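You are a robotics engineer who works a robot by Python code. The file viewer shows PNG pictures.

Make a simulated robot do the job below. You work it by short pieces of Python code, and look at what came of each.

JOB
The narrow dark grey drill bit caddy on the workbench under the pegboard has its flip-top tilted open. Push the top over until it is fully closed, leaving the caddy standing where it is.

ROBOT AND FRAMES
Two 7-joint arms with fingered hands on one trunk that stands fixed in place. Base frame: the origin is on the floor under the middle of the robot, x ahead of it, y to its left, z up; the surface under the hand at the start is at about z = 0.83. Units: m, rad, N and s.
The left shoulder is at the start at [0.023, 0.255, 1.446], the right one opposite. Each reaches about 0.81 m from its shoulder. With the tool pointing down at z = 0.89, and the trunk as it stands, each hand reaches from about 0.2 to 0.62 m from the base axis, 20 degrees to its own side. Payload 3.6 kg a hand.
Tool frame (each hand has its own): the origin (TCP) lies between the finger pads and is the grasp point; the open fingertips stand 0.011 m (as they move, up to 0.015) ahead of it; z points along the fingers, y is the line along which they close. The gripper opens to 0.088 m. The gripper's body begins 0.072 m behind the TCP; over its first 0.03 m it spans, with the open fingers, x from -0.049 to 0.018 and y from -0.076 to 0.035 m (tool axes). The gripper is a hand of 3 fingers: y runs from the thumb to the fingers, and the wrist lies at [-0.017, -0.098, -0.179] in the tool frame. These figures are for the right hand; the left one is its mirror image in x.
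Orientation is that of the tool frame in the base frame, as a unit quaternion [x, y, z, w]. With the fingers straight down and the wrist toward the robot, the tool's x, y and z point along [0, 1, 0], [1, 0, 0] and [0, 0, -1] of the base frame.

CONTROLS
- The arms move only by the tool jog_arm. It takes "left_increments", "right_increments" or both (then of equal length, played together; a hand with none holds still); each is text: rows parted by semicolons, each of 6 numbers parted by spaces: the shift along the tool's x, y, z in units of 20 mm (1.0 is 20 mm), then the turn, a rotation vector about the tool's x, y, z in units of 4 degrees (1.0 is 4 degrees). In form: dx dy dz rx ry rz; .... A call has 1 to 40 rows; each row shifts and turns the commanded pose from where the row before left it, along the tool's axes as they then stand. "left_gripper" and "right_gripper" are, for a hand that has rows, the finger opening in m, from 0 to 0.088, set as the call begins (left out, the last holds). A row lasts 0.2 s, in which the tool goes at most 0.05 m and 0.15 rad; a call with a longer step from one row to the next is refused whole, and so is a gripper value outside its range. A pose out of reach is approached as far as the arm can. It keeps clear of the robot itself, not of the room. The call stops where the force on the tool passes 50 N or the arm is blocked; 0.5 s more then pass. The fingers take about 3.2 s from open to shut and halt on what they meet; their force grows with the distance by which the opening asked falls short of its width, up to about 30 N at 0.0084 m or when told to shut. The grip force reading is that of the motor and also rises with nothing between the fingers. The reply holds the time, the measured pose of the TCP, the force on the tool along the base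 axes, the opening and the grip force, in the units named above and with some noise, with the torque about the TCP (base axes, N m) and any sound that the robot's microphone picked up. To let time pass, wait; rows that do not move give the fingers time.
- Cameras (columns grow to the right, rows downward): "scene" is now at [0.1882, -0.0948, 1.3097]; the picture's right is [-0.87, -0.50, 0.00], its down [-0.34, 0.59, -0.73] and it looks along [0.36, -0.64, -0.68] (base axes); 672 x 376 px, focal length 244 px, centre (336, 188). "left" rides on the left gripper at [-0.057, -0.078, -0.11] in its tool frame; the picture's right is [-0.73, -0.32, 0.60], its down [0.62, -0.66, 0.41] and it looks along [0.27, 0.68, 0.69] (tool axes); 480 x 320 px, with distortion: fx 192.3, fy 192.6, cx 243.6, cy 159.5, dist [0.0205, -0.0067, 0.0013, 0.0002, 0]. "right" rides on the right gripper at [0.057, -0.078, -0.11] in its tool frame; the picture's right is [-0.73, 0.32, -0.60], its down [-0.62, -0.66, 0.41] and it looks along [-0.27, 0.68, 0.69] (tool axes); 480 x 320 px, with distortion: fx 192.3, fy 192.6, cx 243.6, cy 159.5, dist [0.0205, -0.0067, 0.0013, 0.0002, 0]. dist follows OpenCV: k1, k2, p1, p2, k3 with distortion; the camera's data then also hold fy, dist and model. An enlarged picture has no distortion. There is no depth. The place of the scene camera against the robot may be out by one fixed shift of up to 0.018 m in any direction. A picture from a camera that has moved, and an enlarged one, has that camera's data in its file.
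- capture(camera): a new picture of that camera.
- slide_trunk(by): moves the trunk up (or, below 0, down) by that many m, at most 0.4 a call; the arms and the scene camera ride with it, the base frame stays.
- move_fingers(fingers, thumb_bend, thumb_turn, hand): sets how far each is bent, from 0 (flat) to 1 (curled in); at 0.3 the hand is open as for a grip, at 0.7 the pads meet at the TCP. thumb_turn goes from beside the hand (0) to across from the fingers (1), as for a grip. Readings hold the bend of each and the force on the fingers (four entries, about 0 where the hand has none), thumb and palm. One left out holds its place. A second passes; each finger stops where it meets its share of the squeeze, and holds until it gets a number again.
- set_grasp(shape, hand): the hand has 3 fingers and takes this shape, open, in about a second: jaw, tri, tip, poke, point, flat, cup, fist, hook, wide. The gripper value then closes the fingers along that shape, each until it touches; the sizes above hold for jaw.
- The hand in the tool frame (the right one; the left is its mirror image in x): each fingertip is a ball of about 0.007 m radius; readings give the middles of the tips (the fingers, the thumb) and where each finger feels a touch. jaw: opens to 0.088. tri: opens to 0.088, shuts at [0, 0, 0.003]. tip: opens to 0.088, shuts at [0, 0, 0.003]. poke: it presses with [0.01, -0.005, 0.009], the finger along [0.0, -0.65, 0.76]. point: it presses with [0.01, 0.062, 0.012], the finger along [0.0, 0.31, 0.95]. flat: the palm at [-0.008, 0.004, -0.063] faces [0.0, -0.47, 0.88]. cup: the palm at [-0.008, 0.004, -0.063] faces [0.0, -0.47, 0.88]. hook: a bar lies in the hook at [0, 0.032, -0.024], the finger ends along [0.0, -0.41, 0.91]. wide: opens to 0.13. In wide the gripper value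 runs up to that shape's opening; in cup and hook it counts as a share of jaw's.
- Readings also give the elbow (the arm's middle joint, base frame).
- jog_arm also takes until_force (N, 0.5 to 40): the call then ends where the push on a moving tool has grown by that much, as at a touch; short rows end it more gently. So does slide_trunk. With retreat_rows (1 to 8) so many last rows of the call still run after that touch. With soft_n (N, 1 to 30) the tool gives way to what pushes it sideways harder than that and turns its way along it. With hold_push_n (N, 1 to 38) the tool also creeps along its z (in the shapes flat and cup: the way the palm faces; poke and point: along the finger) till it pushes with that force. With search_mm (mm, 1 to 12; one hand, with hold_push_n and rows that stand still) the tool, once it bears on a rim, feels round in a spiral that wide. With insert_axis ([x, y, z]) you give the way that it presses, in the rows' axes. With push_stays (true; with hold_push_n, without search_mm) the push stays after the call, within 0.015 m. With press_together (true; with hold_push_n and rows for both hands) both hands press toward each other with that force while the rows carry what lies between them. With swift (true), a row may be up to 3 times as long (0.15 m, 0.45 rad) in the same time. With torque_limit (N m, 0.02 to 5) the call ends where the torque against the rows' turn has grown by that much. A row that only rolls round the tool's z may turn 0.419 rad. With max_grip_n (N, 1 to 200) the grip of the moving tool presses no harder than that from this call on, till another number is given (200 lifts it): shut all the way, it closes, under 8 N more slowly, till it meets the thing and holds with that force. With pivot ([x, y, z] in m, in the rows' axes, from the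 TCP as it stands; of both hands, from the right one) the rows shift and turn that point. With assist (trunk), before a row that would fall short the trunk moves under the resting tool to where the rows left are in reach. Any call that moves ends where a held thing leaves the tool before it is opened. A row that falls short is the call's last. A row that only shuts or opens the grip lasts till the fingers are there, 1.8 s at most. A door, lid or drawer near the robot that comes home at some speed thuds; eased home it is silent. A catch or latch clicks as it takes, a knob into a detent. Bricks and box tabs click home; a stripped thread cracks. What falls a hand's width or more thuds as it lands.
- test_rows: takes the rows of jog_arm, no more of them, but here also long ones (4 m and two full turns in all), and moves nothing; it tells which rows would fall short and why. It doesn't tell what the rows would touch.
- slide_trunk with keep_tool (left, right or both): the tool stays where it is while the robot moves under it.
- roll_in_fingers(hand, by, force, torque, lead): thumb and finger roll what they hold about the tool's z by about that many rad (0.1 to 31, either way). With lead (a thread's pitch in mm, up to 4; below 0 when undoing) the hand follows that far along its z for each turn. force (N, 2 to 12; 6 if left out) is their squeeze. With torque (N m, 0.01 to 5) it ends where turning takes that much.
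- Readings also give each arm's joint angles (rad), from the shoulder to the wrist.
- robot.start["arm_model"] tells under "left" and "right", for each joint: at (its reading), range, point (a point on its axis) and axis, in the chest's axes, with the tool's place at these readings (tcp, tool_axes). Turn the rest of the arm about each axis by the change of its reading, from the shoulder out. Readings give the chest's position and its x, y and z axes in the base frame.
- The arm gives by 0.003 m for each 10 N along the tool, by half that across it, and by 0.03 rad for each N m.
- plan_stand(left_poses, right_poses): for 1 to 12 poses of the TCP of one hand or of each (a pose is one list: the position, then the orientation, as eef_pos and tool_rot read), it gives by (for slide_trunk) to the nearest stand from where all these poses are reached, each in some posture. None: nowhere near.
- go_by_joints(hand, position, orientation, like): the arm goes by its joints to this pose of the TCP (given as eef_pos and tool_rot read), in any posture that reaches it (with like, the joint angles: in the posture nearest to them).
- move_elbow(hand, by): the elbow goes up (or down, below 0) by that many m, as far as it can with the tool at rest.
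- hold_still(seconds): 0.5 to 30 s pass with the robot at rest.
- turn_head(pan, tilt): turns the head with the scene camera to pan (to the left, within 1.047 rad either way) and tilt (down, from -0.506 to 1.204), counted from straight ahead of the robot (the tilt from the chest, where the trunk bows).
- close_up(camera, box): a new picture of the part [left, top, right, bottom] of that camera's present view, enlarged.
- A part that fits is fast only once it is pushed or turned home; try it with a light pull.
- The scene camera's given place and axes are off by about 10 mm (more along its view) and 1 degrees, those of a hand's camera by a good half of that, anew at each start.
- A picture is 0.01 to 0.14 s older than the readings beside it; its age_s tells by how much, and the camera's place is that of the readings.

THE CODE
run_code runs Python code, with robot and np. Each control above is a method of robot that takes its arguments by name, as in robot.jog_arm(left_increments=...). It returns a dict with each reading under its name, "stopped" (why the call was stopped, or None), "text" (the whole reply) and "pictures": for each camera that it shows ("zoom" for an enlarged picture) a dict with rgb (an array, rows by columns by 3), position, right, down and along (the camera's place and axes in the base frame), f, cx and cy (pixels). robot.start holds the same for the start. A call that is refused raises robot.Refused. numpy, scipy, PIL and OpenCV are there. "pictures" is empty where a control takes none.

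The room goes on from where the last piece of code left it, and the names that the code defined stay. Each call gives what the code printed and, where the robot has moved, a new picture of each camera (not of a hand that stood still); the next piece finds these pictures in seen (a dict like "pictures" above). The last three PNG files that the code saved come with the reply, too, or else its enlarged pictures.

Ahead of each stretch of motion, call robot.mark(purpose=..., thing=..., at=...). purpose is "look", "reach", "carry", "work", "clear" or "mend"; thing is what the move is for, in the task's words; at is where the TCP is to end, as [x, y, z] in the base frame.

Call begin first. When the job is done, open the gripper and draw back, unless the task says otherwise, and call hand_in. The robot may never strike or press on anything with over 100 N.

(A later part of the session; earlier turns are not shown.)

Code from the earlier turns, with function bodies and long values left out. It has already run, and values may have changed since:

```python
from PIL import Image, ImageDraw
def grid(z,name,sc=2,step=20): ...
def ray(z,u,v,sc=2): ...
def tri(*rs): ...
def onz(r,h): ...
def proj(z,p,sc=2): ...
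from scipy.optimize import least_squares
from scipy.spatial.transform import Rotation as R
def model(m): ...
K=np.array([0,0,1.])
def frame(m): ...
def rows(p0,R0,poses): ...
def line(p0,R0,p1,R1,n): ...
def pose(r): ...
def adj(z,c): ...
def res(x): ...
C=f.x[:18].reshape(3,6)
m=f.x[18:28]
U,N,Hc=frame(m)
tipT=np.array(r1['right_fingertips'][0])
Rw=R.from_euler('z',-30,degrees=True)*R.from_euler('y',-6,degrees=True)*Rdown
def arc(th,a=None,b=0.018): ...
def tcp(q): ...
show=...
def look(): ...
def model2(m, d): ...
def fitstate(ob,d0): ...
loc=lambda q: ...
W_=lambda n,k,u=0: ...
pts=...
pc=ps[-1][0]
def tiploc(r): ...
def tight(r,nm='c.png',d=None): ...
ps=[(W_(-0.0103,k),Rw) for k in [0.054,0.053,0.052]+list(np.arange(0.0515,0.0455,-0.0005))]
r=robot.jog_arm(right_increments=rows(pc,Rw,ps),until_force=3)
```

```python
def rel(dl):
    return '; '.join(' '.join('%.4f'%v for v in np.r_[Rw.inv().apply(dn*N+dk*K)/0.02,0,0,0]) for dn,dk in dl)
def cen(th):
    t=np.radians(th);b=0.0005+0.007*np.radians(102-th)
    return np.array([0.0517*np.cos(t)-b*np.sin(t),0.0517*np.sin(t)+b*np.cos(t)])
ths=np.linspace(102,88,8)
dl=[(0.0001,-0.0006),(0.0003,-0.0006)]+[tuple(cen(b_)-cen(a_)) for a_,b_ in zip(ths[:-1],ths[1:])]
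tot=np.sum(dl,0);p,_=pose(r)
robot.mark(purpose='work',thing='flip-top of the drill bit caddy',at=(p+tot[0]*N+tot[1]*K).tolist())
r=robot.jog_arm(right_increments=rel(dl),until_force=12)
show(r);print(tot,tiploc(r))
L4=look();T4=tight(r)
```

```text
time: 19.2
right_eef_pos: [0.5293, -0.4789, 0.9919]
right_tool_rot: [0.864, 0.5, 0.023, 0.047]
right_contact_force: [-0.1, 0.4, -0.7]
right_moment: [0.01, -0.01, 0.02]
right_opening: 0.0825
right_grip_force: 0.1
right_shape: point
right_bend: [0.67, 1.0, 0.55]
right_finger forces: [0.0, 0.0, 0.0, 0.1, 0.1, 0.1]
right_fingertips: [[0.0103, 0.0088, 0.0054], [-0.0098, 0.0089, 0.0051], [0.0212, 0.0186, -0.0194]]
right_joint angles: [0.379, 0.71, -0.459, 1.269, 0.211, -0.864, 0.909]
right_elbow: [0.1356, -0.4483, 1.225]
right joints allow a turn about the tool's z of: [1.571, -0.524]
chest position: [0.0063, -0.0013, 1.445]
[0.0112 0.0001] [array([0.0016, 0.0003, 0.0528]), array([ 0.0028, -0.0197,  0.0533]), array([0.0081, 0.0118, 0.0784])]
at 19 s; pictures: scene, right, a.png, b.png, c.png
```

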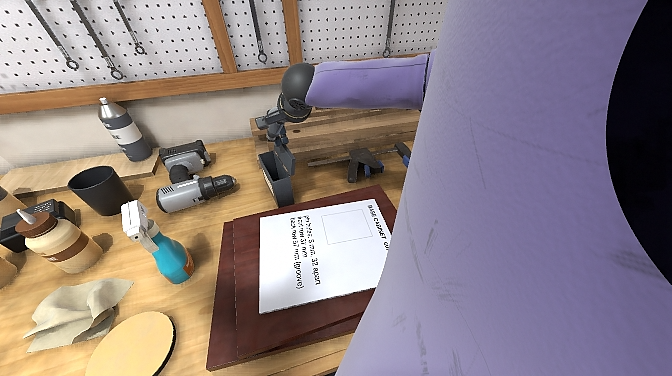

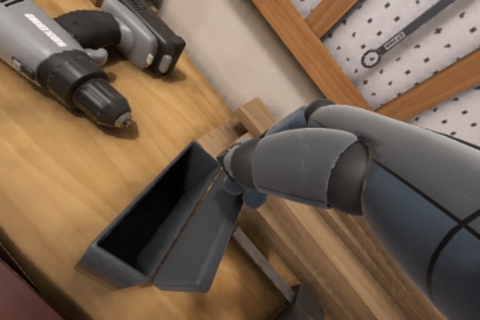

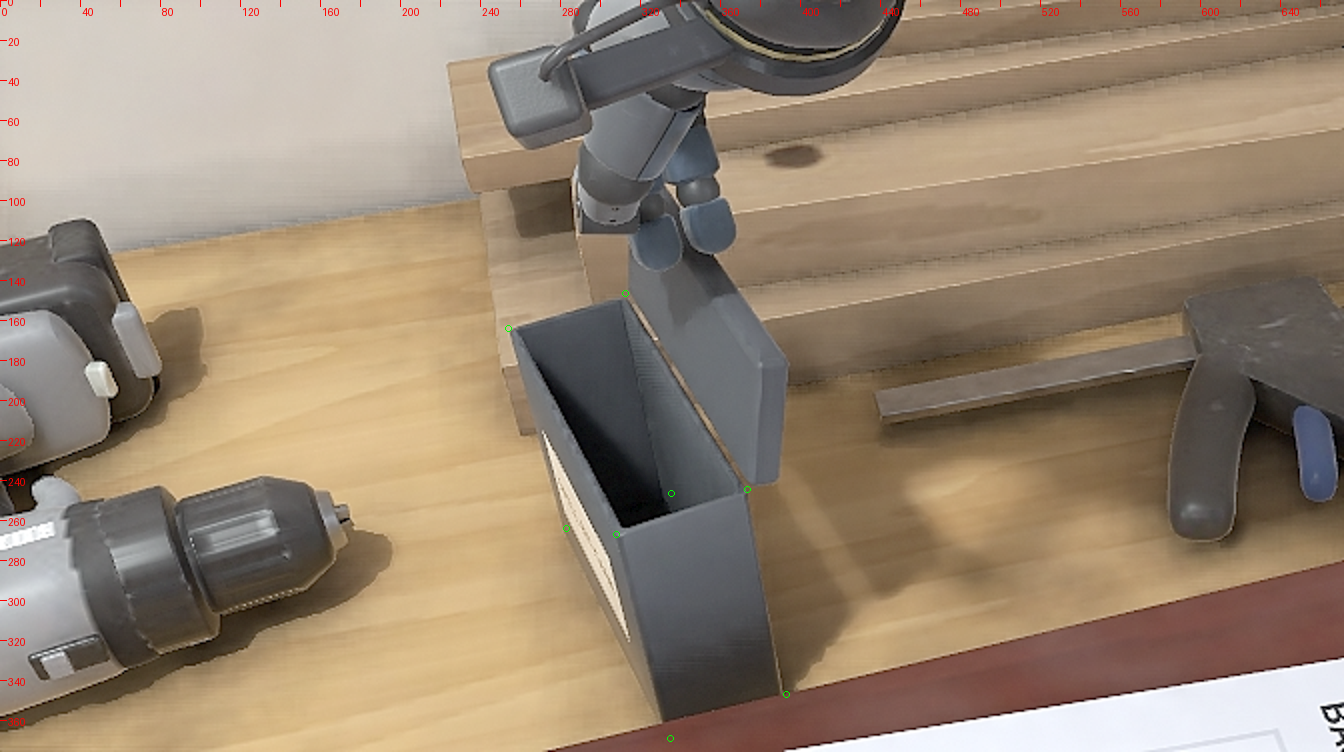

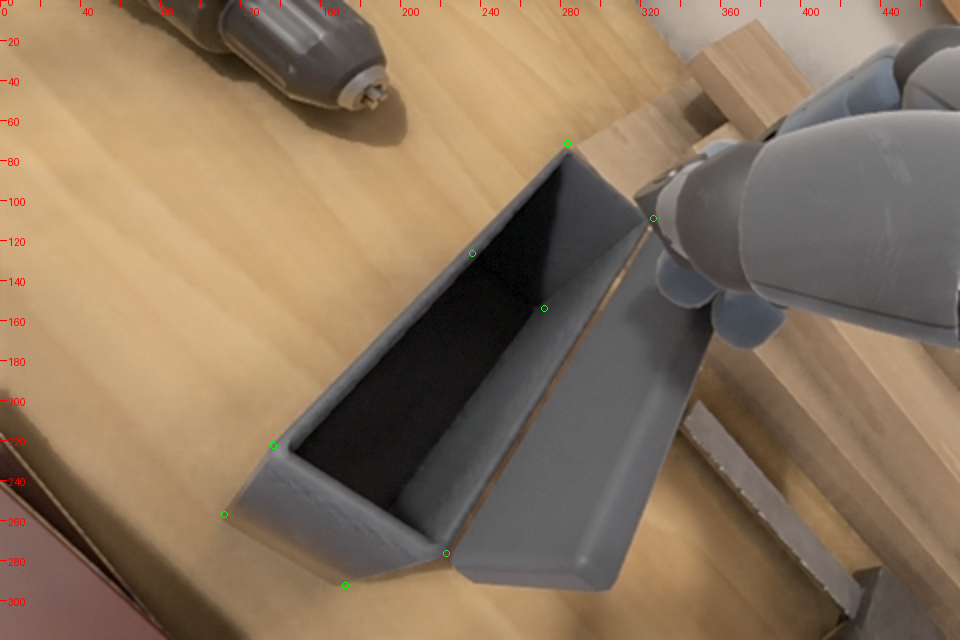

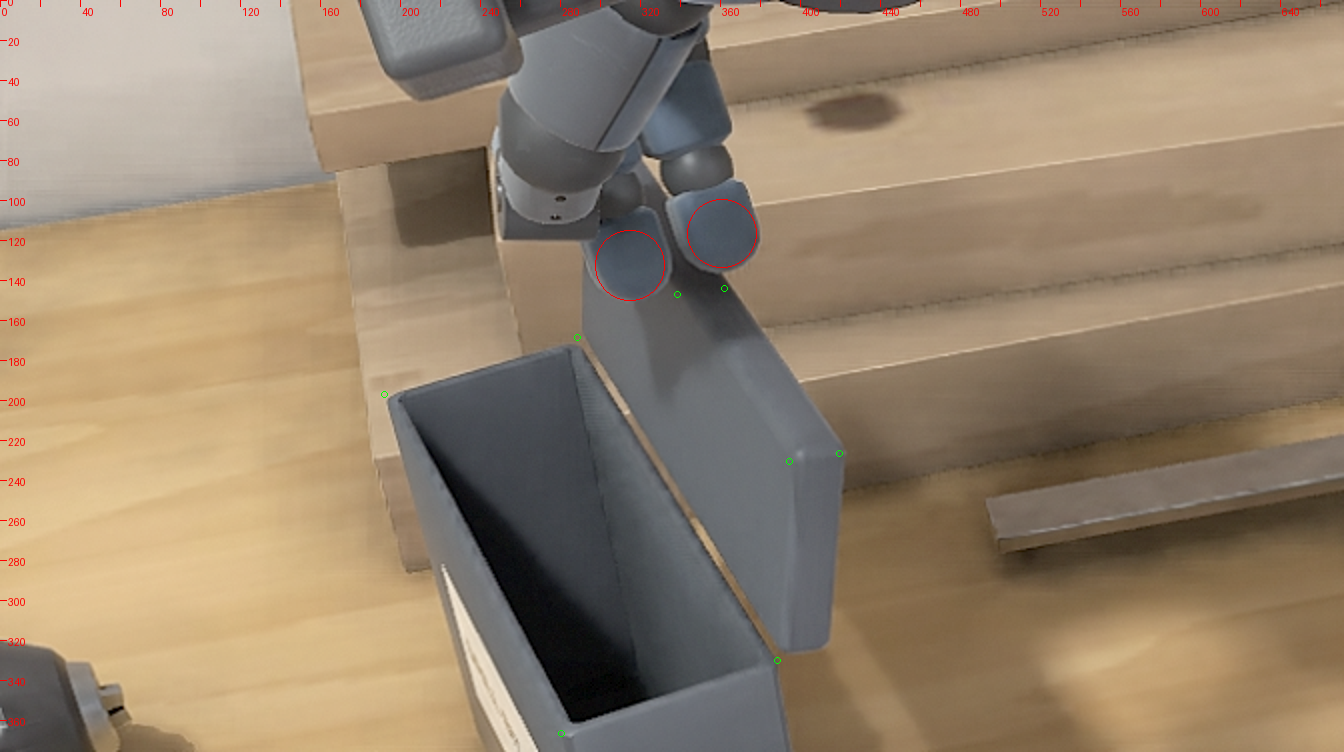

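```python
p,_=pose(r)
robot.mark(purpose='mend',thing='flip-top of the drill bit caddy',at=p.tolist())
r=robot.move_fingers(fingers=0.6,thumb_bend=0.85,thumb_turn=0.38,hand='right')
show(r);print(tiploc(r))
T5=tight(r)
```

```text
time: 20.5
right_eef_pos: [0.5293, -0.4788, 0.9919]
right_tool_rot: [0.864, 0.5, 0.023, 0.047]
right_contact_force: [-0.7, 0.0, 0.0]
right_mean force: [0.13, -0.14, -0.06]
right_moment: [0.0, -0.03, -0.03]
right_opening: 0.0299
right_grip_force: 0.0
right_shape: fingers
right_bend: [0.6, 0.88, 0.31]
right_finger forces: [0.1, 0.0, 0.1, 0.0, 0.0, 0.0]
right_fingertips: [[0.0105, 0.0192, 0.0046], [-0.0104, 0.0197, 0.0039], [0.0439, 0.0172, -0.0251]]
right_joint angles: [0.379, 0.71, -0.459, 1.269, 0.211, -0.864, 0.909]
right_elbow: [0.1356, -0.4483, 1.225]
chest position: [0.0063, -0.0013, 1.445]
[array([0.0118, 0.0012, 0.0547]), array([ 0.0134, -0.0196,  0.0556]), array([0.0048, 0.0345, 0.0838])]
at 21 s; pictures: scene, right, c.png
```

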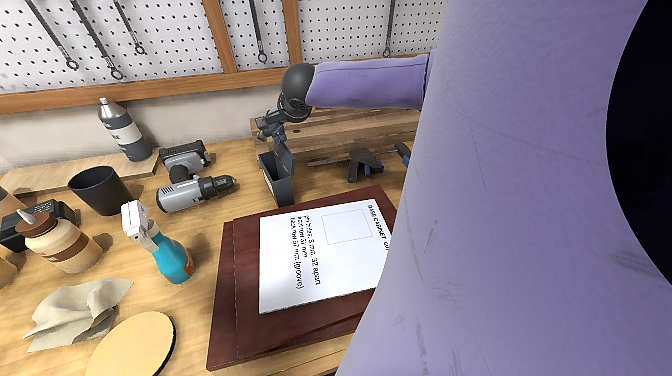

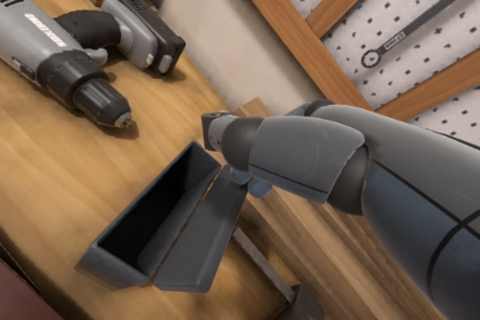

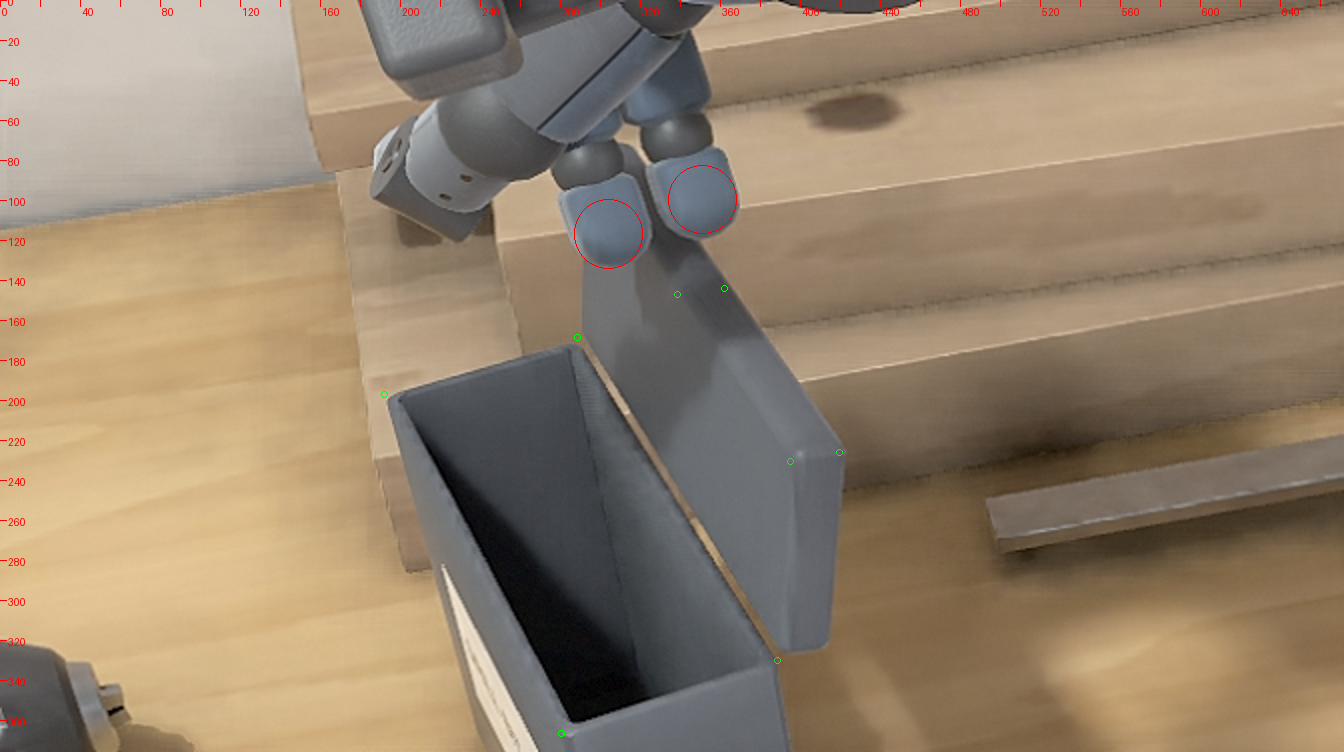

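```python
p,_=pose(r)
dl=[(-0.003,0),(-0.005,-0.0002),(-0.004,-0.0008),(-0.0015,-0.0013)]
tot=np.sum(dl,0)
robot.mark(purpose='reach',thing='flip-top of the drill bit caddy',at=(p+tot[0]*N+tot[1]*K).tolist())
r=robot.jog_arm(right_increments=rel(dl));print(tiploc(r),r['right_finger forces'])
ths=np.linspace(102,86,11)
dl=[(0,0)]*4+[tuple(cen(b_)-cen(a_)) for a_,b_ in zip(ths[:-1],ths[1:])]
tot=np.sum(dl,0);p,_=pose(r)
robot.mark(purpose='work',thing='flip-top of the drill bit caddy',at=(p+tot[0]*N).tolist())
r=robot.jog_arm(right_increments=rel(dl),hold_push_n=4)
show(r);print(tot,tiploc(r))
L6=look();T6=tight(r)
```

```text
[array([ 0.0121, -0.0123,  0.0522]), array([ 0.0137, -0.0332,  0.0531]), array([0.0044, 0.027 , 0.0814])] [0.1, 0.0, 0.1, 0.0, 0.0, 0.0]
time: 25.1
right_eef_pos: [0.5288, -0.4816, 0.9841]
right_tool_rot: [0.865, 0.499, 0.024, 0.049]
right_contact_force: [-0.9, -0.4, 2.1]
right_moment: [-0.08, 0.0, -0.04]
right_opening: 0.0377
right_grip_force: 1.0
right_shape: fingers
right_bend: [0.59, 0.96, 0.19]
right_finger forces: [0.0, 2.3, 0.0, 0.0, 0.0, 0.0]
right_fingertips: [[0.0105, 0.0192, 0.0046], [-0.0104, 0.0197, 0.0039], [0.0523, 0.0167, -0.0267]]
right_touch: [-, [-0.0051, 0.0208, 0.0118], -]
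right_joint angles: [0.38, 0.7, -0.457, 1.239, 0.204, -0.84, 0.904]
right_elbow: [0.1374, -0.4466, 1.226]
right joints allow a turn about the tool's z of: [1.396, -0.524]
chest position: [0.0059, -0.0011, 1.445]
[0.0124 0.0013] [array([ 0.0129, -0.0015,  0.047 ]), array([ 0.0145, -0.0223,  0.0479]), array([0.0048, 0.0402, 0.0775])]
at 25 s; pictures: scene, right, a.png, b.png, c.png
```

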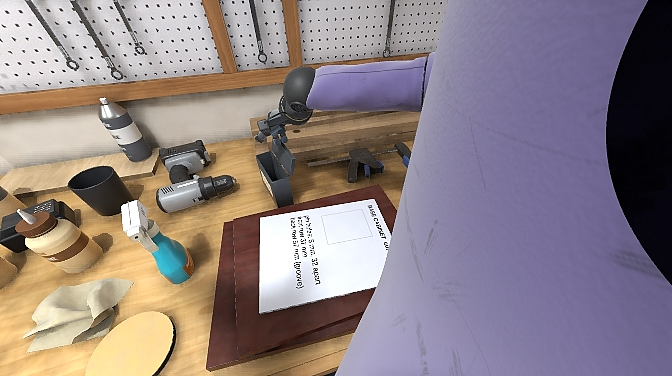

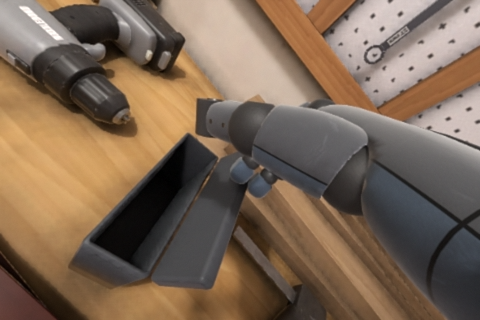

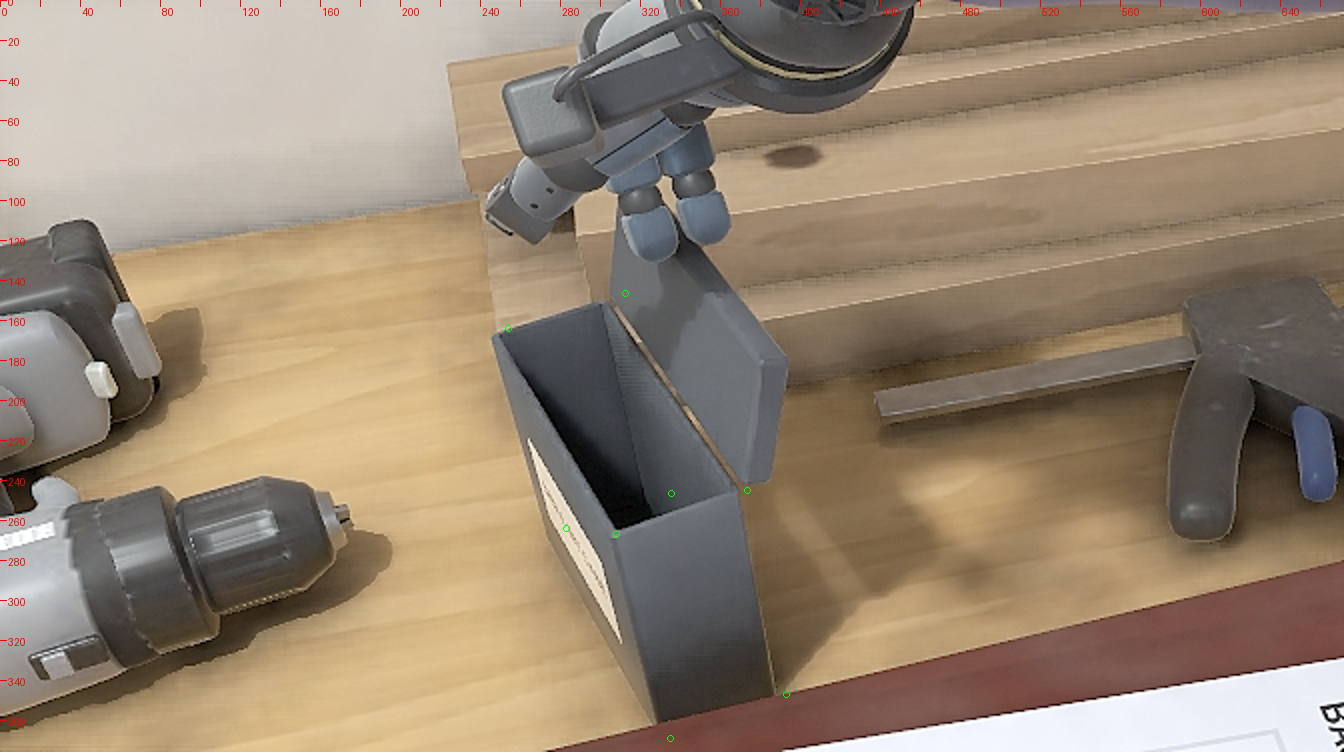

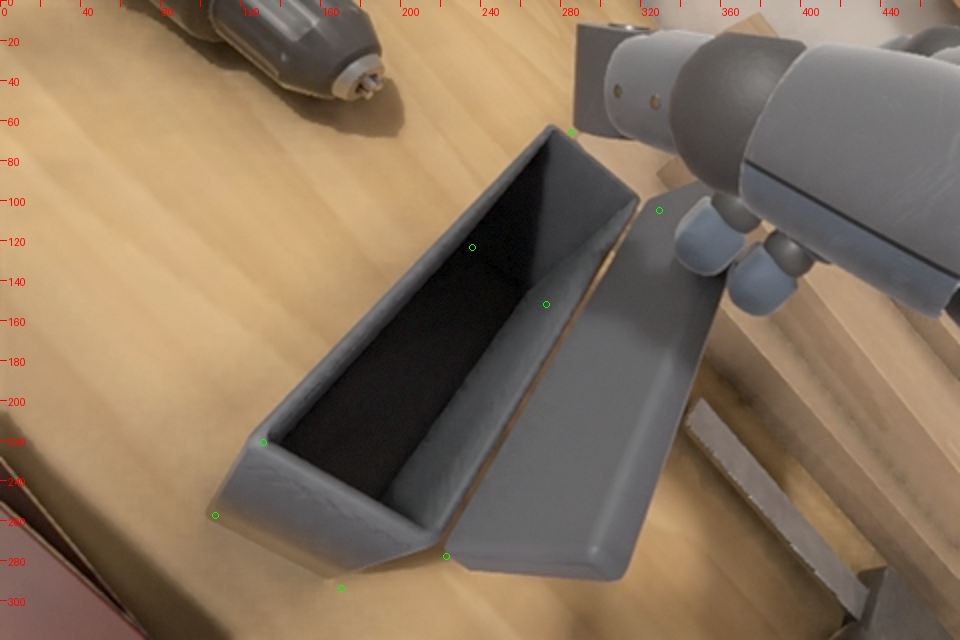

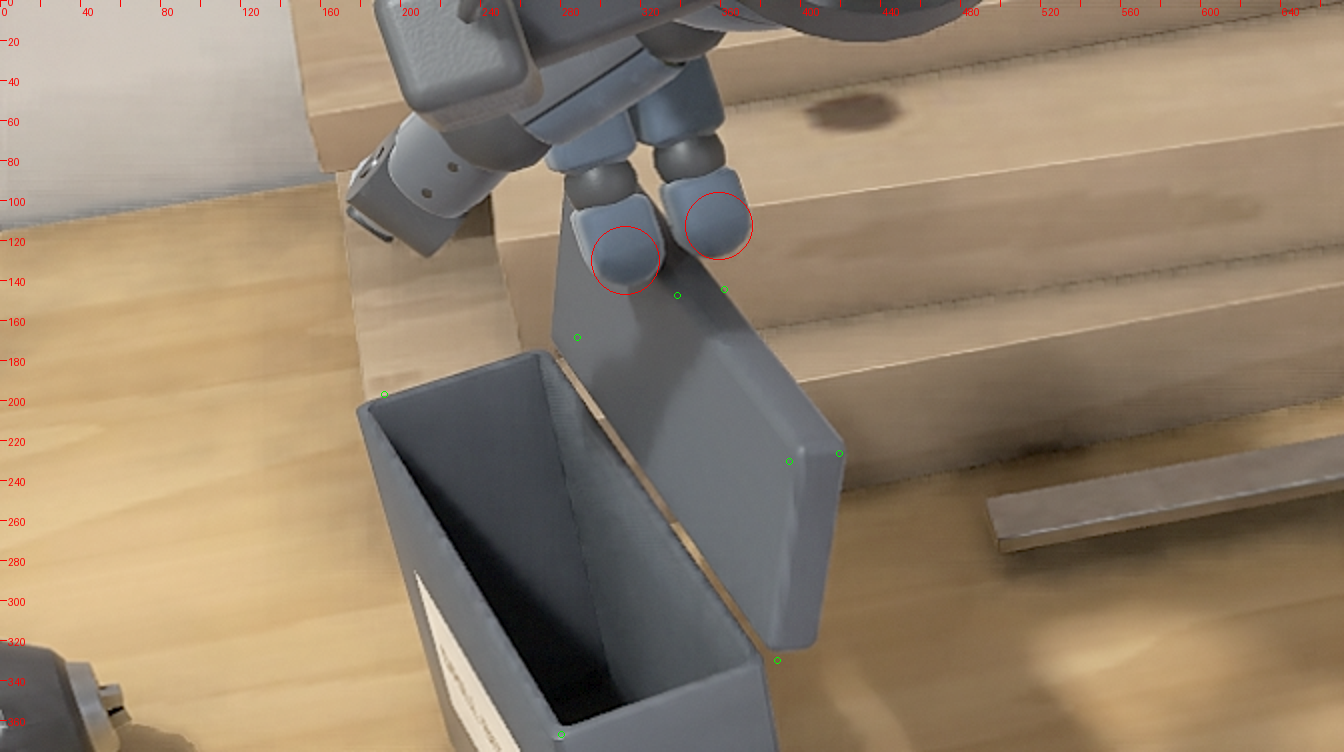

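```python
r6=r
a,b=L6
ob=[('nft','s',a,613,535),('nbt','s',a,738,490),('fft','s',a,491,335),('fbt','s',a,606,300),('nbb','s',a,776,695),('nli','s',a,741,485),('nlo','s',a,772,480),('nti','s',a,760,360),('nto','s',a,790,356),
('nft','r',b,250,436),('nbt','r',b,436,540),('fft','r',b,552,122),('fbt','r',b,641,201),('nfb','r',b,205,514),('nli','r',b,444,547),('nlo','r',b,470,572),('nti','r',b,592,553),('nto','r',b,623,582)]
d6=fitstate(ob,[.001,1.85,0,0.005,0.03])
m_start=m.copy();U0,N0,Hc0=frame(m_start)
def upd(m,d):
    mm=m.copy();mm[7]=d[1];u,n,_=frame(m);mm[:3]+=d[2]*u+d[3]*n;mm[3]+=d[4];return mm
m=upd(m,d6);U,N,Hc=frame(m);print(Hc-Hc0)
M=model(m);print('outer corner',loc((M['nto']+M['fto'])/2))
p,Rr=pose(r6);print('touch',loc(p+Rr.apply([-0.0051,0.0208,0.0118])))
def ori(al,be,yu=0.08):
    al,be=np.radians([al,be])
    y=np.cos(al)*N-np.sin(al)*K+yu*U;y/=np.linalg.norm(y)
    z=np.cos(be)*(-np.sin(al)*N-np.cos(al)*K)+np.sin(be)*U;z-=y*(z@y);z/=np.linalg.norm(z)
    return R.from_matrix(np.array([np.cross(y,z),y,z]).T)
sh=np.array([0.023,-0.255,1.446])
for be in (20,30,40):
    print(be,[round(float(np.linalg.norm(Hc+n*N+k*K-0.01*U+ori(al,be).apply([-0.017,-0.098,-0.179])-sh)),3) for al,n,k in((25,0.01,0.015),(40,0.025,0.015),(52,0.042,0.002))])
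print('now',np.linalg.norm(p+Rr.apply([-0.017,-0.098,-0.179])-sh))
for be in (25,32,40):
    ps=[(p+0.04*K,Rr)]+line(p+0.04*K,Rr,Hc+0.01*N+0.075*K-0.01*U,ori(25,be),12)+[(Hc+n*N+k*K-0.01*U,ori(al,be)) for al,n,k in((25,0.01,0.015),(32,0.018,0.015),(40,0.025,0.015),(46,0.034,0.01),(52,0.042,0.002))]
    print(be,robot.test_rows(right_increments=rows(p,Rr,ps))['text'])
```

```text
tilt,lid [  0.0467 106.6519] shift [0.0009 0.003 ] yaw 1.8371215447337523 [-1.9  1.3 -0.2  0.5 -0.5  0.1  0.2 -0.6  0.6  0.2  0.3 -0.  -0.6  0.6
 -0.1  2.7 -0.3  3.2 -1.1  0.1  0.5  1.5  1.1 -0.7  1.8 -1.4 -0.1 -0.6
  1.3  0.3  3.2 -0.7 -0.1  0.6  0.5 -0.3]
[0.0036 0.0038 0.    ]
outer corner [-0.     -0.0224  0.0399]
touch [ 0.0145 -0.0226  0.0401]
20 [0.584, 0.599, 0.629]
30 [0.565, 0.579, 0.608]
40 [0.551, 0.563, 0.591]
now 0.5264484345570017
25 right hand would fall short: row 18 (row 18: the arm is stretched; short by 0.009 m and 0.07 rad; the last pose is in reach with the trunk moved by -0.15 m; with assist the robot looks for a place from which the rows are in reach)
right fingertips at the last pose, as now bent (base frame): [[0.556, -0.42, 0.917], [0.575, -0.424, 0.923], [0.517, -0.385, 0.921]]
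32 every row is in reach
right fingertips at the last pose, as now bent (base frame): [[0.557, -0.421, 0.916], [0.575, -0.423, 0.924], [0.515, -0.39, 0.917]]
40 every row is in reach
right fingertips at the last pose, as now bent (base frame): [[0.557, -0.422, 0.916], [0.575, -0.422, 0.925], [0.512, -0.396, 0.912]]
at 25 s; pictures: scene
```

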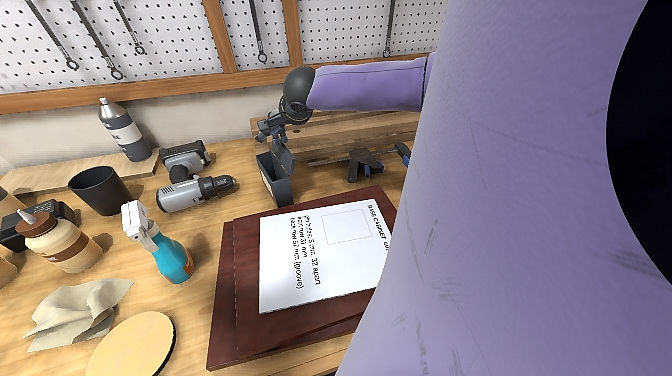

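```python
BE=33
Ra=ori(30,BE)
p0,R0=pose(r6)
hov=Hc+0.028*N+0.062*K-0.018*U
c1=p0+0.055*K;c2=hov+0.02*K-0.005*N
w=(R0.inv()*Ra).as_rotvec();n_=20;ps=[]
for i in range(1,n_+1):
    t=i/n_;s=1-(1-t)**1.4 if i>1 else 0.03
    q=(1-s)**3*p0+3*(1-s)**2*s*c1+3*(1-s)*s*s*c2+s**3*hov
    tt=max(0,(i-1)/(n_-1));sr=0.6*tt*tt*(3-2*tt)+0.4*tt
    ps.append((q,R0*R.from_rotvec(w*sr)))
def lid_dist(q,th=None):
    th=m[7] if th is None else th
    l=loc(q);a=l[1]*np.cos(th)+l[2]*np.sin(th);b=-l[1]*np.sin(th)+l[2]*np.cos(th)
    return float(np.linalg.norm([max(0,abs(l[0])-.065),max(0,a-.045,-a),max(0,b-.01,-b)]))
cl=[round(min(lid_dist(q+Q.apply(t)) for t in r6['right_fingertips']),4) for q,Q in ps]
print(np.degrees(np.linalg.norm(w)),cl)
t=robot.test_rows(right_increments=rows(p0,R0,ps))['text'];print(t)
if 'every row is in reach' in t and min(cl[2:])>0.018:
    robot.mark(purpose='reach',thing='drill bit caddy and its flip-top',at=hov.tolist())
    r=robot.jog_arm(right_increments=rows(p0,R0,ps))
    r=robot.set_grasp(shape='wide',hand='right')
    show(r);print(tiploc(r),loc(pose(r)[0]))
    zs_=robot.close_up(camera='scene',box=[220,100,330,212])
```

```text
101.13700867975652 [0.0105, 0.0237, 0.0302, 0.0349, 0.0379, 0.0402, 0.0421, 0.0439, 0.0456, 0.0474, 0.0492, 0.051, 0.0527, 0.0543, 0.0544, 0.054, 0.0534, 0.0526, 0.0518, 0.0511]
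every row is in reach
right fingertips at the last pose, as now bent (base frame): [[0.547, -0.423, 0.98], [0.563, -0.428, 0.99], [0.504, -0.393, 0.981]]
time: 30.4
right_eef_pos: [0.5436, -0.4357, 0.9967]
right_tool_rot: [0.215, 0.9, -0.322, 0.201]
right_contact_force: [-0.7, 0.3, 0.2]
right_moment: [-0.02, -0.02, -0.06]
right_opening: 0.1079
right_grip_force: 0.1
right_shape: wide
right_bend: [0.16, 0.0, 0.82]
right_finger forces: [0.0, 0.0, 0.0, 0.0, 0.1, 0.0]
right_fingertips: [[0.0105, 0.0718, -0.0094], [-0.0096, 0.0713, -0.0098], [0.0036, -0.0699, -0.0111]]
right_joint angles: [0.761, 0.77, -1.049, 1.189, 0.716, -0.855, -0.759]
right_elbow: [0.1987, -0.4512, 1.2786]
chest position: [0.0066, -0.0012, 1.445]
[array([-0.027 ,  0.0933,  0.0282]), array([-0.0104,  0.0973,  0.0388]), array([-0.0332, -0.0272,  0.1027])] [-0.0188  0.0291  0.0622]
at 31 s; pictures: scene, right, 062_zoom.png
```

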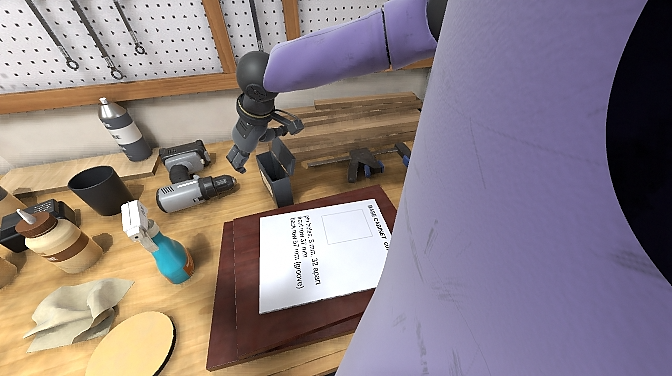

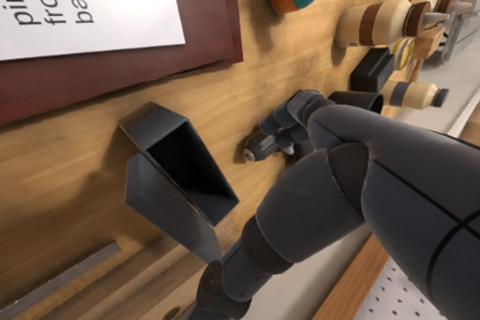

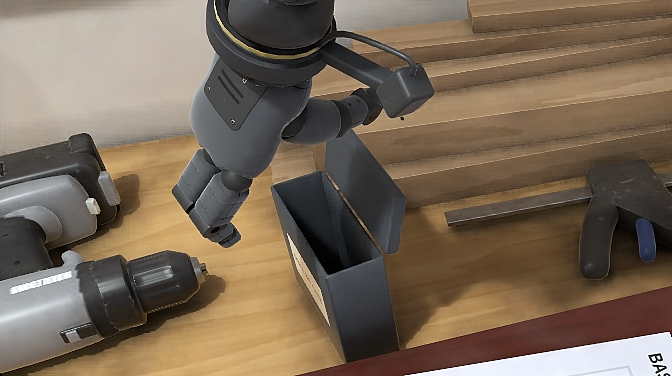

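```python
L3d=lambda u,n,k:Hc+u*U+n*N+k*K
Rb=ori(28,BE)
pb=L3d(0.0,0.056,-0.0145)-Rb.apply([0.01,0.051,0.003])
print([loc(pb+Rb.apply(t)) for t in ([0.01,0.051,0.003],[-0.01,0.051,0.003],[0,-0.052,0.001],[0.01,0.058,0.0],[0,-0.059,-0.003])])
ps=line(hov,Ra,pb,Rb,9)
print([round(lid_dist(q+Q.apply([0,-0.059,-0.003])),4) for q,Q in ps])
robot.mark(purpose='reach',thing='drill bit caddy and its flip-top',at=pb.tolist())
r=robot.jog_arm(right_increments=rows(hov,Ra,ps),right_gripper=0.102,max_grip_n=10)
pc,Rc=pb,Rb
show(r);print(tiploc(r),loc(pose(r)[0]),loc(pc))
def look2(r):
    a=robot.close_up(camera='scene',box=[240,115,320,212])['pictures']['zoom']
    b=robot.close_up(camera='right',box=[30,70,330,320])['pictures']['zoom']
    M=model(m);p,Rr=pose(r)
    for z,c,nm in((a,C[0],'a.png'),(b,C[1],'b.png')):
        grid(z,nm);im=Image.open(nm);d=ImageDraw.Draw(im);zz=adj(z,c)
        for k,v in M.items():
            x,y=proj(zz,v);d.ellipse([x-3,y-3,x+3,y+3],outline=(0,255,0) if k[1] in 'fb' else (255,255,0))
        for t in r['right_fingertips']:
            q=p+Rr.apply(t);x,y=proj(zz,q);rad=0.007*z['f']*2/((q-zz['position'])@zz['along'])
            d.ellipse([x-rad,y-rad,x+rad,y+rad],outline=(255,0,0))
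        im.save(nm)
    return a,b
L7=look2(r)
```

```text
[array([ 0.    ,  0.056 , -0.0145]), array([ 0.0167,  0.0599, -0.0043]), array([-0.0009, -0.0318,  0.0403]), array([-0.0011,  0.0635, -0.0156]), array([-0.0037, -0.0363,  0.0464])]
[0.0496, 0.0457, 0.0402, 0.0337, 0.0269, 0.0209, 0.017, 0.0154, 0.0151]
time: 32.8
right_eef_pos: [0.5537, -0.4584, 0.951]
right_tool_rot: [0.218, 0.902, -0.308, 0.208]
right_contact_force: [-1.1, 0.5, -0.1]
right_moment: [0.0, 0.0, -0.01]
right_opening: 0.0998
right_grip_force: 0.1
right_shape: wide
right_bend: [0.25, 0.07, 0.98]
right_finger forces: [0.0, 0.0, 0.1, 0.0, 0.0, 0.0]
right_fingertips: [[0.0099, 0.0589, 0.0002], [-0.0092, 0.059, 0.0], [-0.0004, -0.0588, -0.0027]]
right_joint angles: [0.757, 0.668, -1.044, 0.888, 0.833, -0.658, -0.956]
right_elbow: [0.2116, -0.4272, 1.2649]
right joints allow a turn about the tool's z of: [1.92, -0.524]
chest position: [0.0066, -0.0012, 1.445]
[array([-0.0021,  0.0648, -0.0161]), array([ 0.0138,  0.0688, -0.0063]), array([-0.0039, -0.0357,  0.046 ])] [0.0017 0.0149 0.0165] [0.0027 0.0144 0.0166]
at 33 s; pictures: scene, right, a.png, b.png
```

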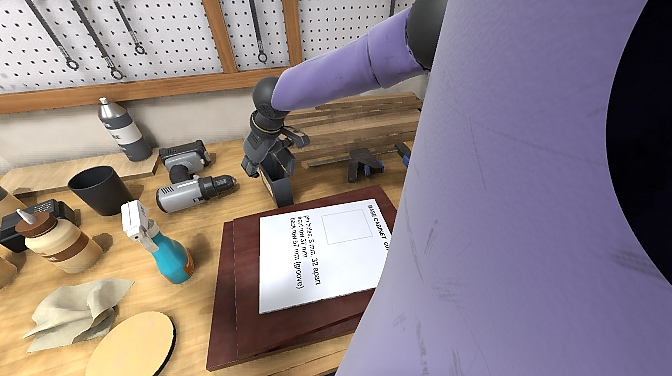

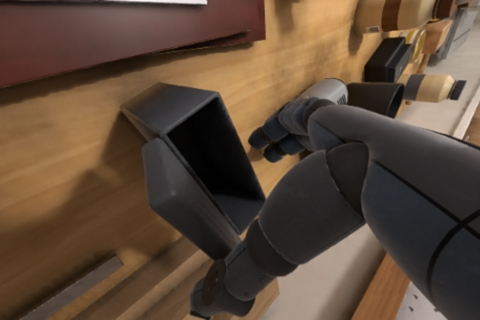

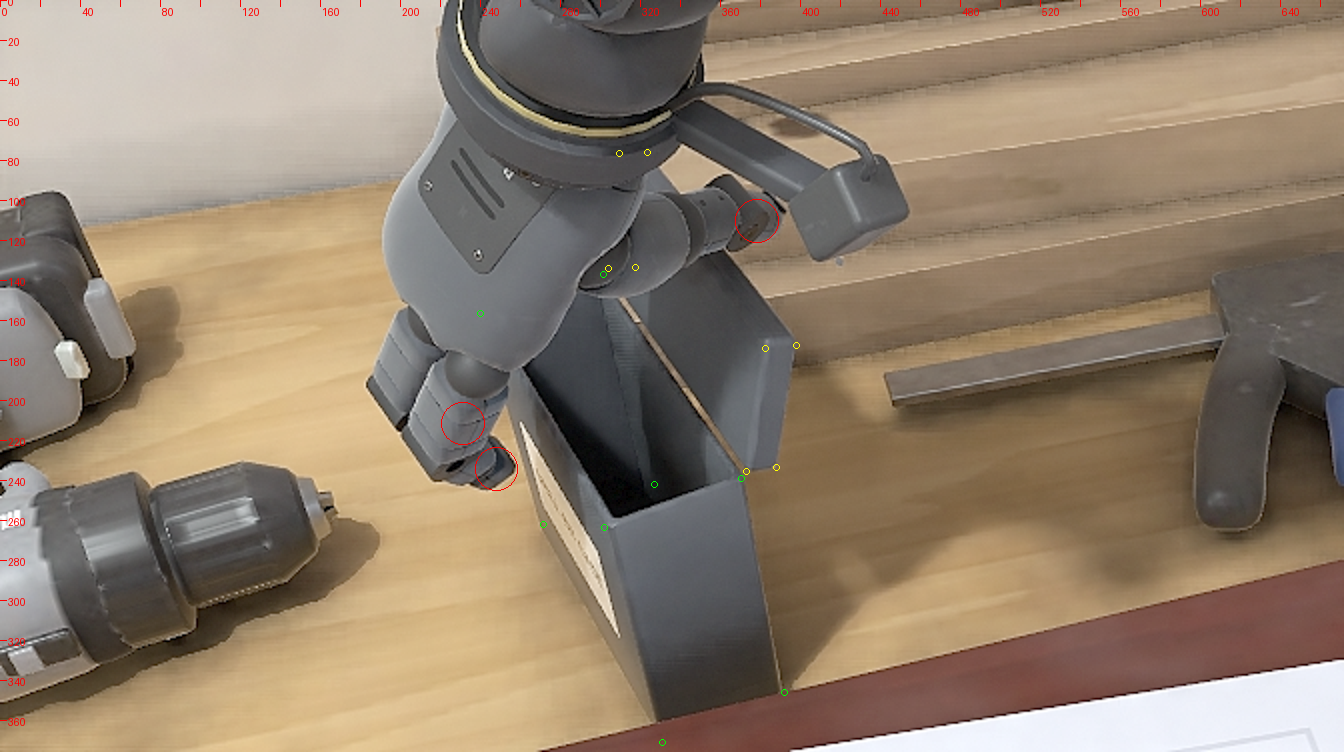

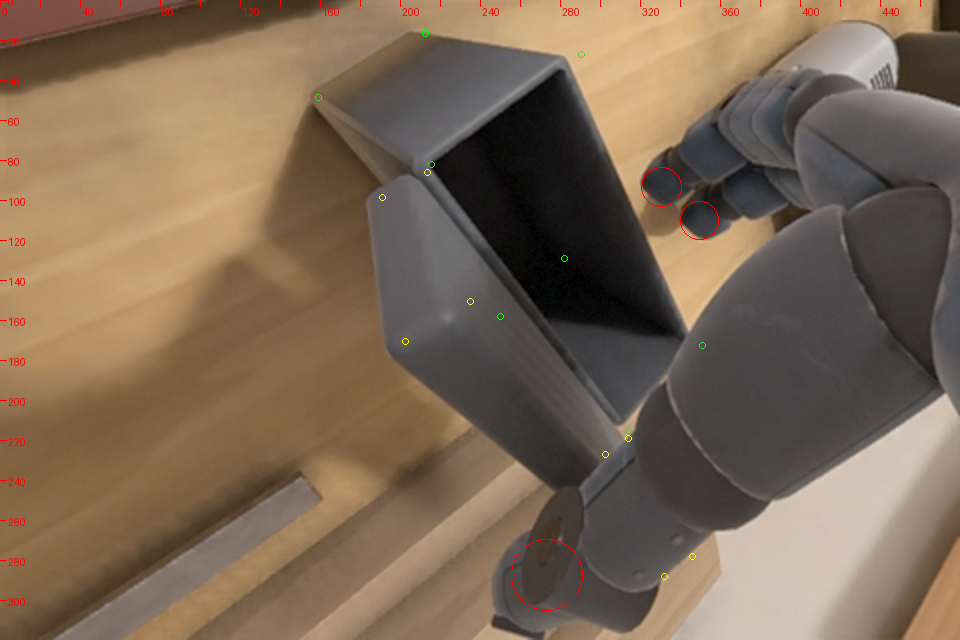

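```python
def tipsw(w):
    yi=w/2+0.008;yt=w/2+0.0083
    return np.array([0.01,yi,0.0052-5*(yi-0.029)**2]),np.array([0,-yt,0.0065-9.3*(yt-0.028)**2])
def solve(thumb_nk,idx_nk=(0.0525,-0.0145)):
    def g(x):
        Q=ori(x[0],BE);i,t=tipsw(x[1]);d=Q.apply(t-i)
        return [d@N-(thumb_nk[0]-idx_nk[0]),d@K-(thumb_nk[1]-idx_nk[1])]
    x=least_squares(g,[30,0.08],x_scale=[10,.01],xtol=1e-12,ftol=1e-14,gtol=1e-14).x
    Q=ori(x[0],BE);return L3d(0,*idx_nk)-Q.apply(tipsw(x[1])[0]),Q,x[1],x[0]
def thumb_at(th,g=None,dn=-0.0015):
    t=np.radians(th);g=np.radians(15+(107-th)*0.45 if g is None else g)
    return np.array([0.0447*np.cos(t)-0.01*np.sin(t)+dn-0.0085*np.cos(g),0.0447*np.sin(t)+0.01*np.cos(t)+0.0085*np.sin(g)])
for th in (107,98,90,80,70,60,50):
    s_=solve(thumb_at(th));print(th,thumb_at(th),loc(s_[0]),round(s_[2],4),round(s_[3],1))
sA=solve(thumb_at(107));sB=[solve(thumb_at(t)) for t in (97,88)]
robot.mark(purpose='work',thing='flip-top of the drill bit caddy',at=sB[-1][0].tolist())
r=robot.jog_arm(right_increments=rows(pc,Rc,line(pc,Rc,sA[0],sA[1],3)),right_gripper=float(sA[2]))
pc,Rc=sA[:2];print(tiploc(r),r['right_finger forces'],r['right_opening'],r.get('right_touch'))
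if r['stopped'] is None and max(r['right_finger forces'])<6:
    r=robot.jog_arm(right_increments=rows(pc,Rc,[s_[:2] for s_ in sB]),right_gripper=float(sB[-1][2]))
    pc,Rc=sB[-1][:2]
show(r);print(tiploc(r));L8=look2(r)
```

```text
107 [-0.0323  0.042 ] [0.0028 0.0123 0.0178] 0.0851 30.0
98 [-0.0257  0.0456] [0.0027 0.0162 0.0198] 0.0818 34.0
90 [-0.0193  0.048 ] [0.0027 0.0199 0.0211] 0.0784 37.4
80 [-0.0111  0.0496] [0.0027 0.0246 0.022 ] 0.0735 41.7
70 [-0.0028  0.0499] [0.0027 0.0295 0.0222] 0.068 45.8
60 [0.0053 0.0487] [0.0027 0.0342 0.0216] 0.062 49.7
50 [0.0131 0.0462] [0.0028 0.0387 0.0202] 0.0554 53.3
[array([-0.0005,  0.0518, -0.0121]), array([ 0.0165,  0.0562, -0.0007]), array([ 0.0006, -0.0286,  0.0421])] [2.7, 0.1, 0.0, 0.0, 5.3, 0.1] 0.0813 [[0.0109, 0.0448, 0.0062], None, [0.0014, -0.0401, -0.0013]]
time: 34.9
right_eef_pos: [0.5584, -0.4526, 0.9568]
right_tool_rot: [0.187, 0.884, -0.388, 0.184]
right_contact_force: [-0.4, -0.2, 0.1]
right_moment: [0.01, 0.0, 0.0]
right_opening: 0.0714
right_grip_force: 2.9
right_shape: wide
right_bend: [0.38, 0.38, 0.99]
right_finger forces: [0.4, 0.1, 0.0, 0.0, 0.1, 0.0]
right_fingertips: [[0.0097, 0.0435, 0.0041], [-0.01, 0.0426, 0.0042], [0.0006, -0.0382, 0.0042]]
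right_touch: [[0.0111, 0.038, 0.0079], -, -]
right_joint angles: [0.826, 0.583, -1.112, 0.822, 0.675, -0.799, -0.885]
right_elbow: [0.2342, -0.4034, 1.2658]
right joints allow a turn about the tool's z of: [1.745, -0.349]
chest position: [0.0069, -0.0019, 1.4451]
[array([ 0.0002,  0.0513, -0.0117]), array([ 0.0166,  0.0562, -0.002 ]), array([ 0.0015, -0.0101,  0.0429])]
at 35 s; pictures: scene, right, a.png, b.png
```

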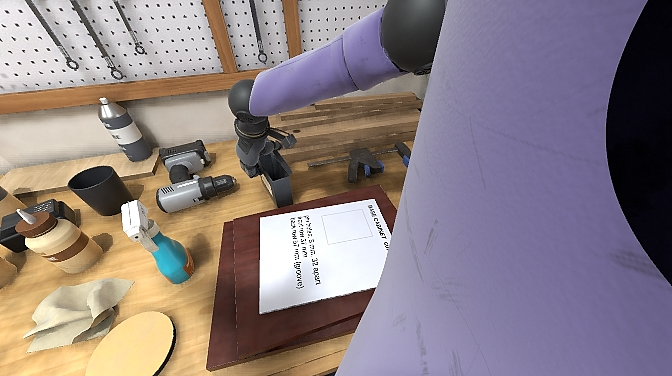

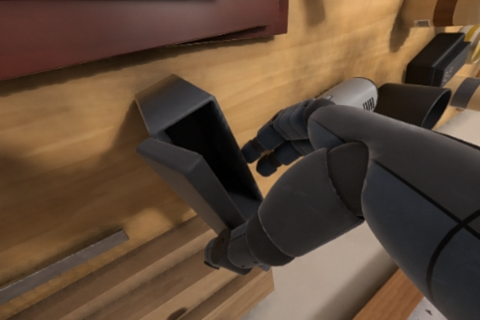

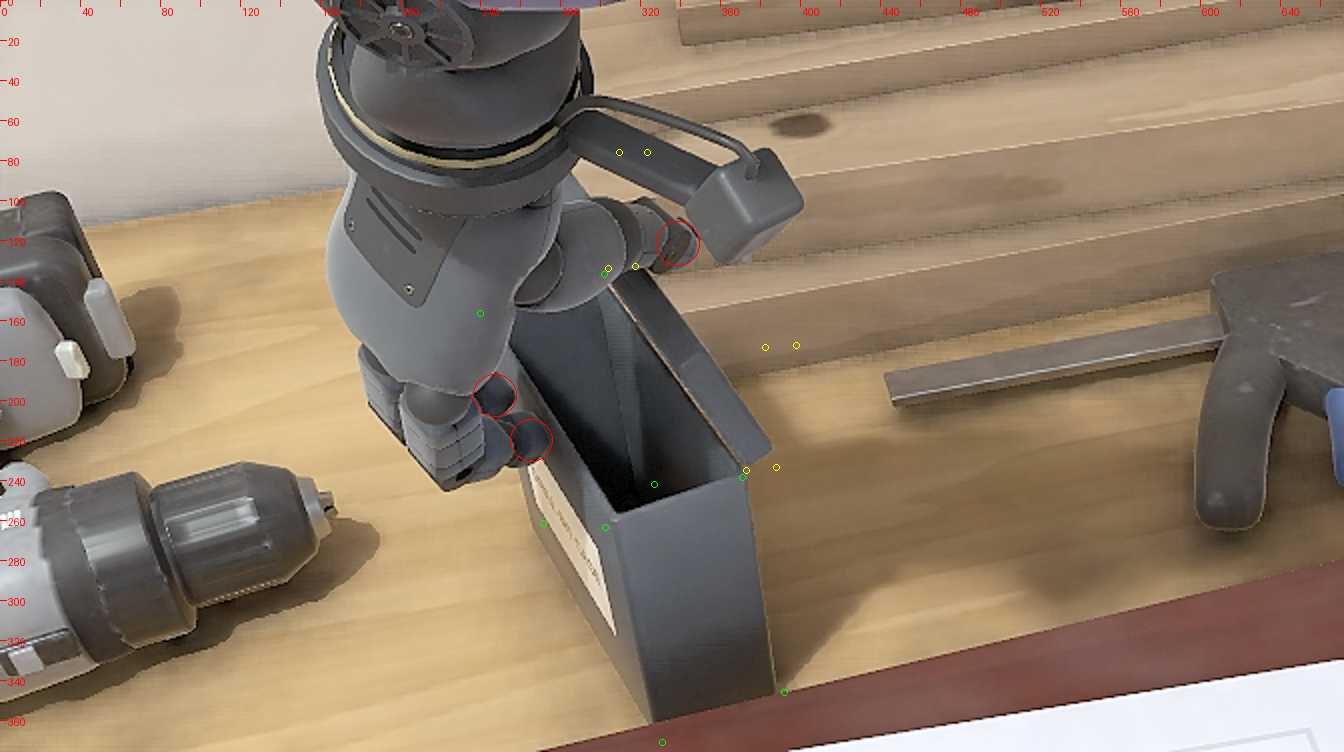

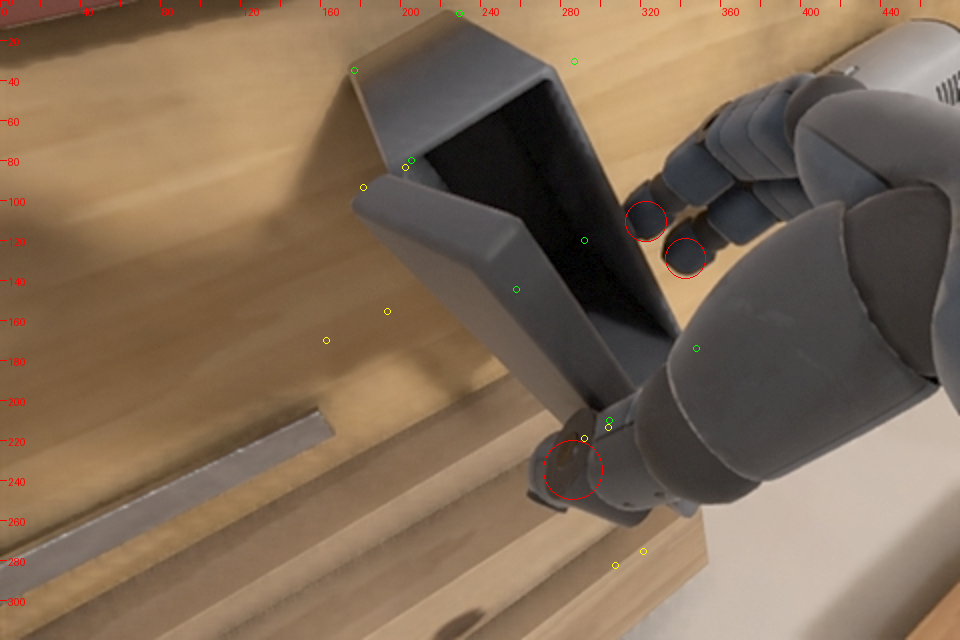

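```python
r8=r;a,b=L8
ob=[('nft','s',a,613,520),('nbt','s',a,744,475),('nbb','s',a,776,695),('nli','s',a,746,470),('nlo','s',a,774,449),('nti','s',a,672,371),('nto','s',a,700,350),
('nft','r',b,553,64),('nbt','r',b,389,171),('nbb','r',b,348,72),('nli','r',b,384,174),('nlo','r',b,348,206),('nti','r',b,524,218),('nto','r',b,488,263)]
d8=fitstate(ob,[-.01,1.25,0,0.0,0.0])
M2=model2(m,d8)
for k in ('to','ti','li','ft','bt'):print(k,loc((M2['n'+k]+M2['f'+k])/2))
p,Rr=pose(r8);print('touch',loc(p+Rr.apply([0.0111,0.038,0.0079])),loc(p),loc(pc))
z=robot.close_up(camera='right',box=[170,190,300,290])
```

```text
tilt,lid [-1.6948 68.4142] shift [0.0003 0.0001] yaw 0.857317658041454 [ 0.2  0.5  2.  -0.3  2.5 -1.   3.  -0.9  2.5 -0.1  5.   1.9  5.   2.4
  4.5  0.9  4.  -0.9  2.3 -0.1  3.5  0.8  3.2  0.5  0.4 -0.8 -1.7 -1. ]
to [0.0003 0.0038 0.0453]
ti [0.0002 0.0133 0.0419]
li [ 0.0004 -0.0019 -0.0001]
ft [-0.0003  0.0447 -0.0007]
bt [ 0.0004  0.0001 -0.002 ]
touch [ 0.0007  0.0445 -0.0114] [0.0027 0.0223 0.0223] [0.0027 0.0208 0.0213]
at 35 s; pictures: 073_zoom.png
```

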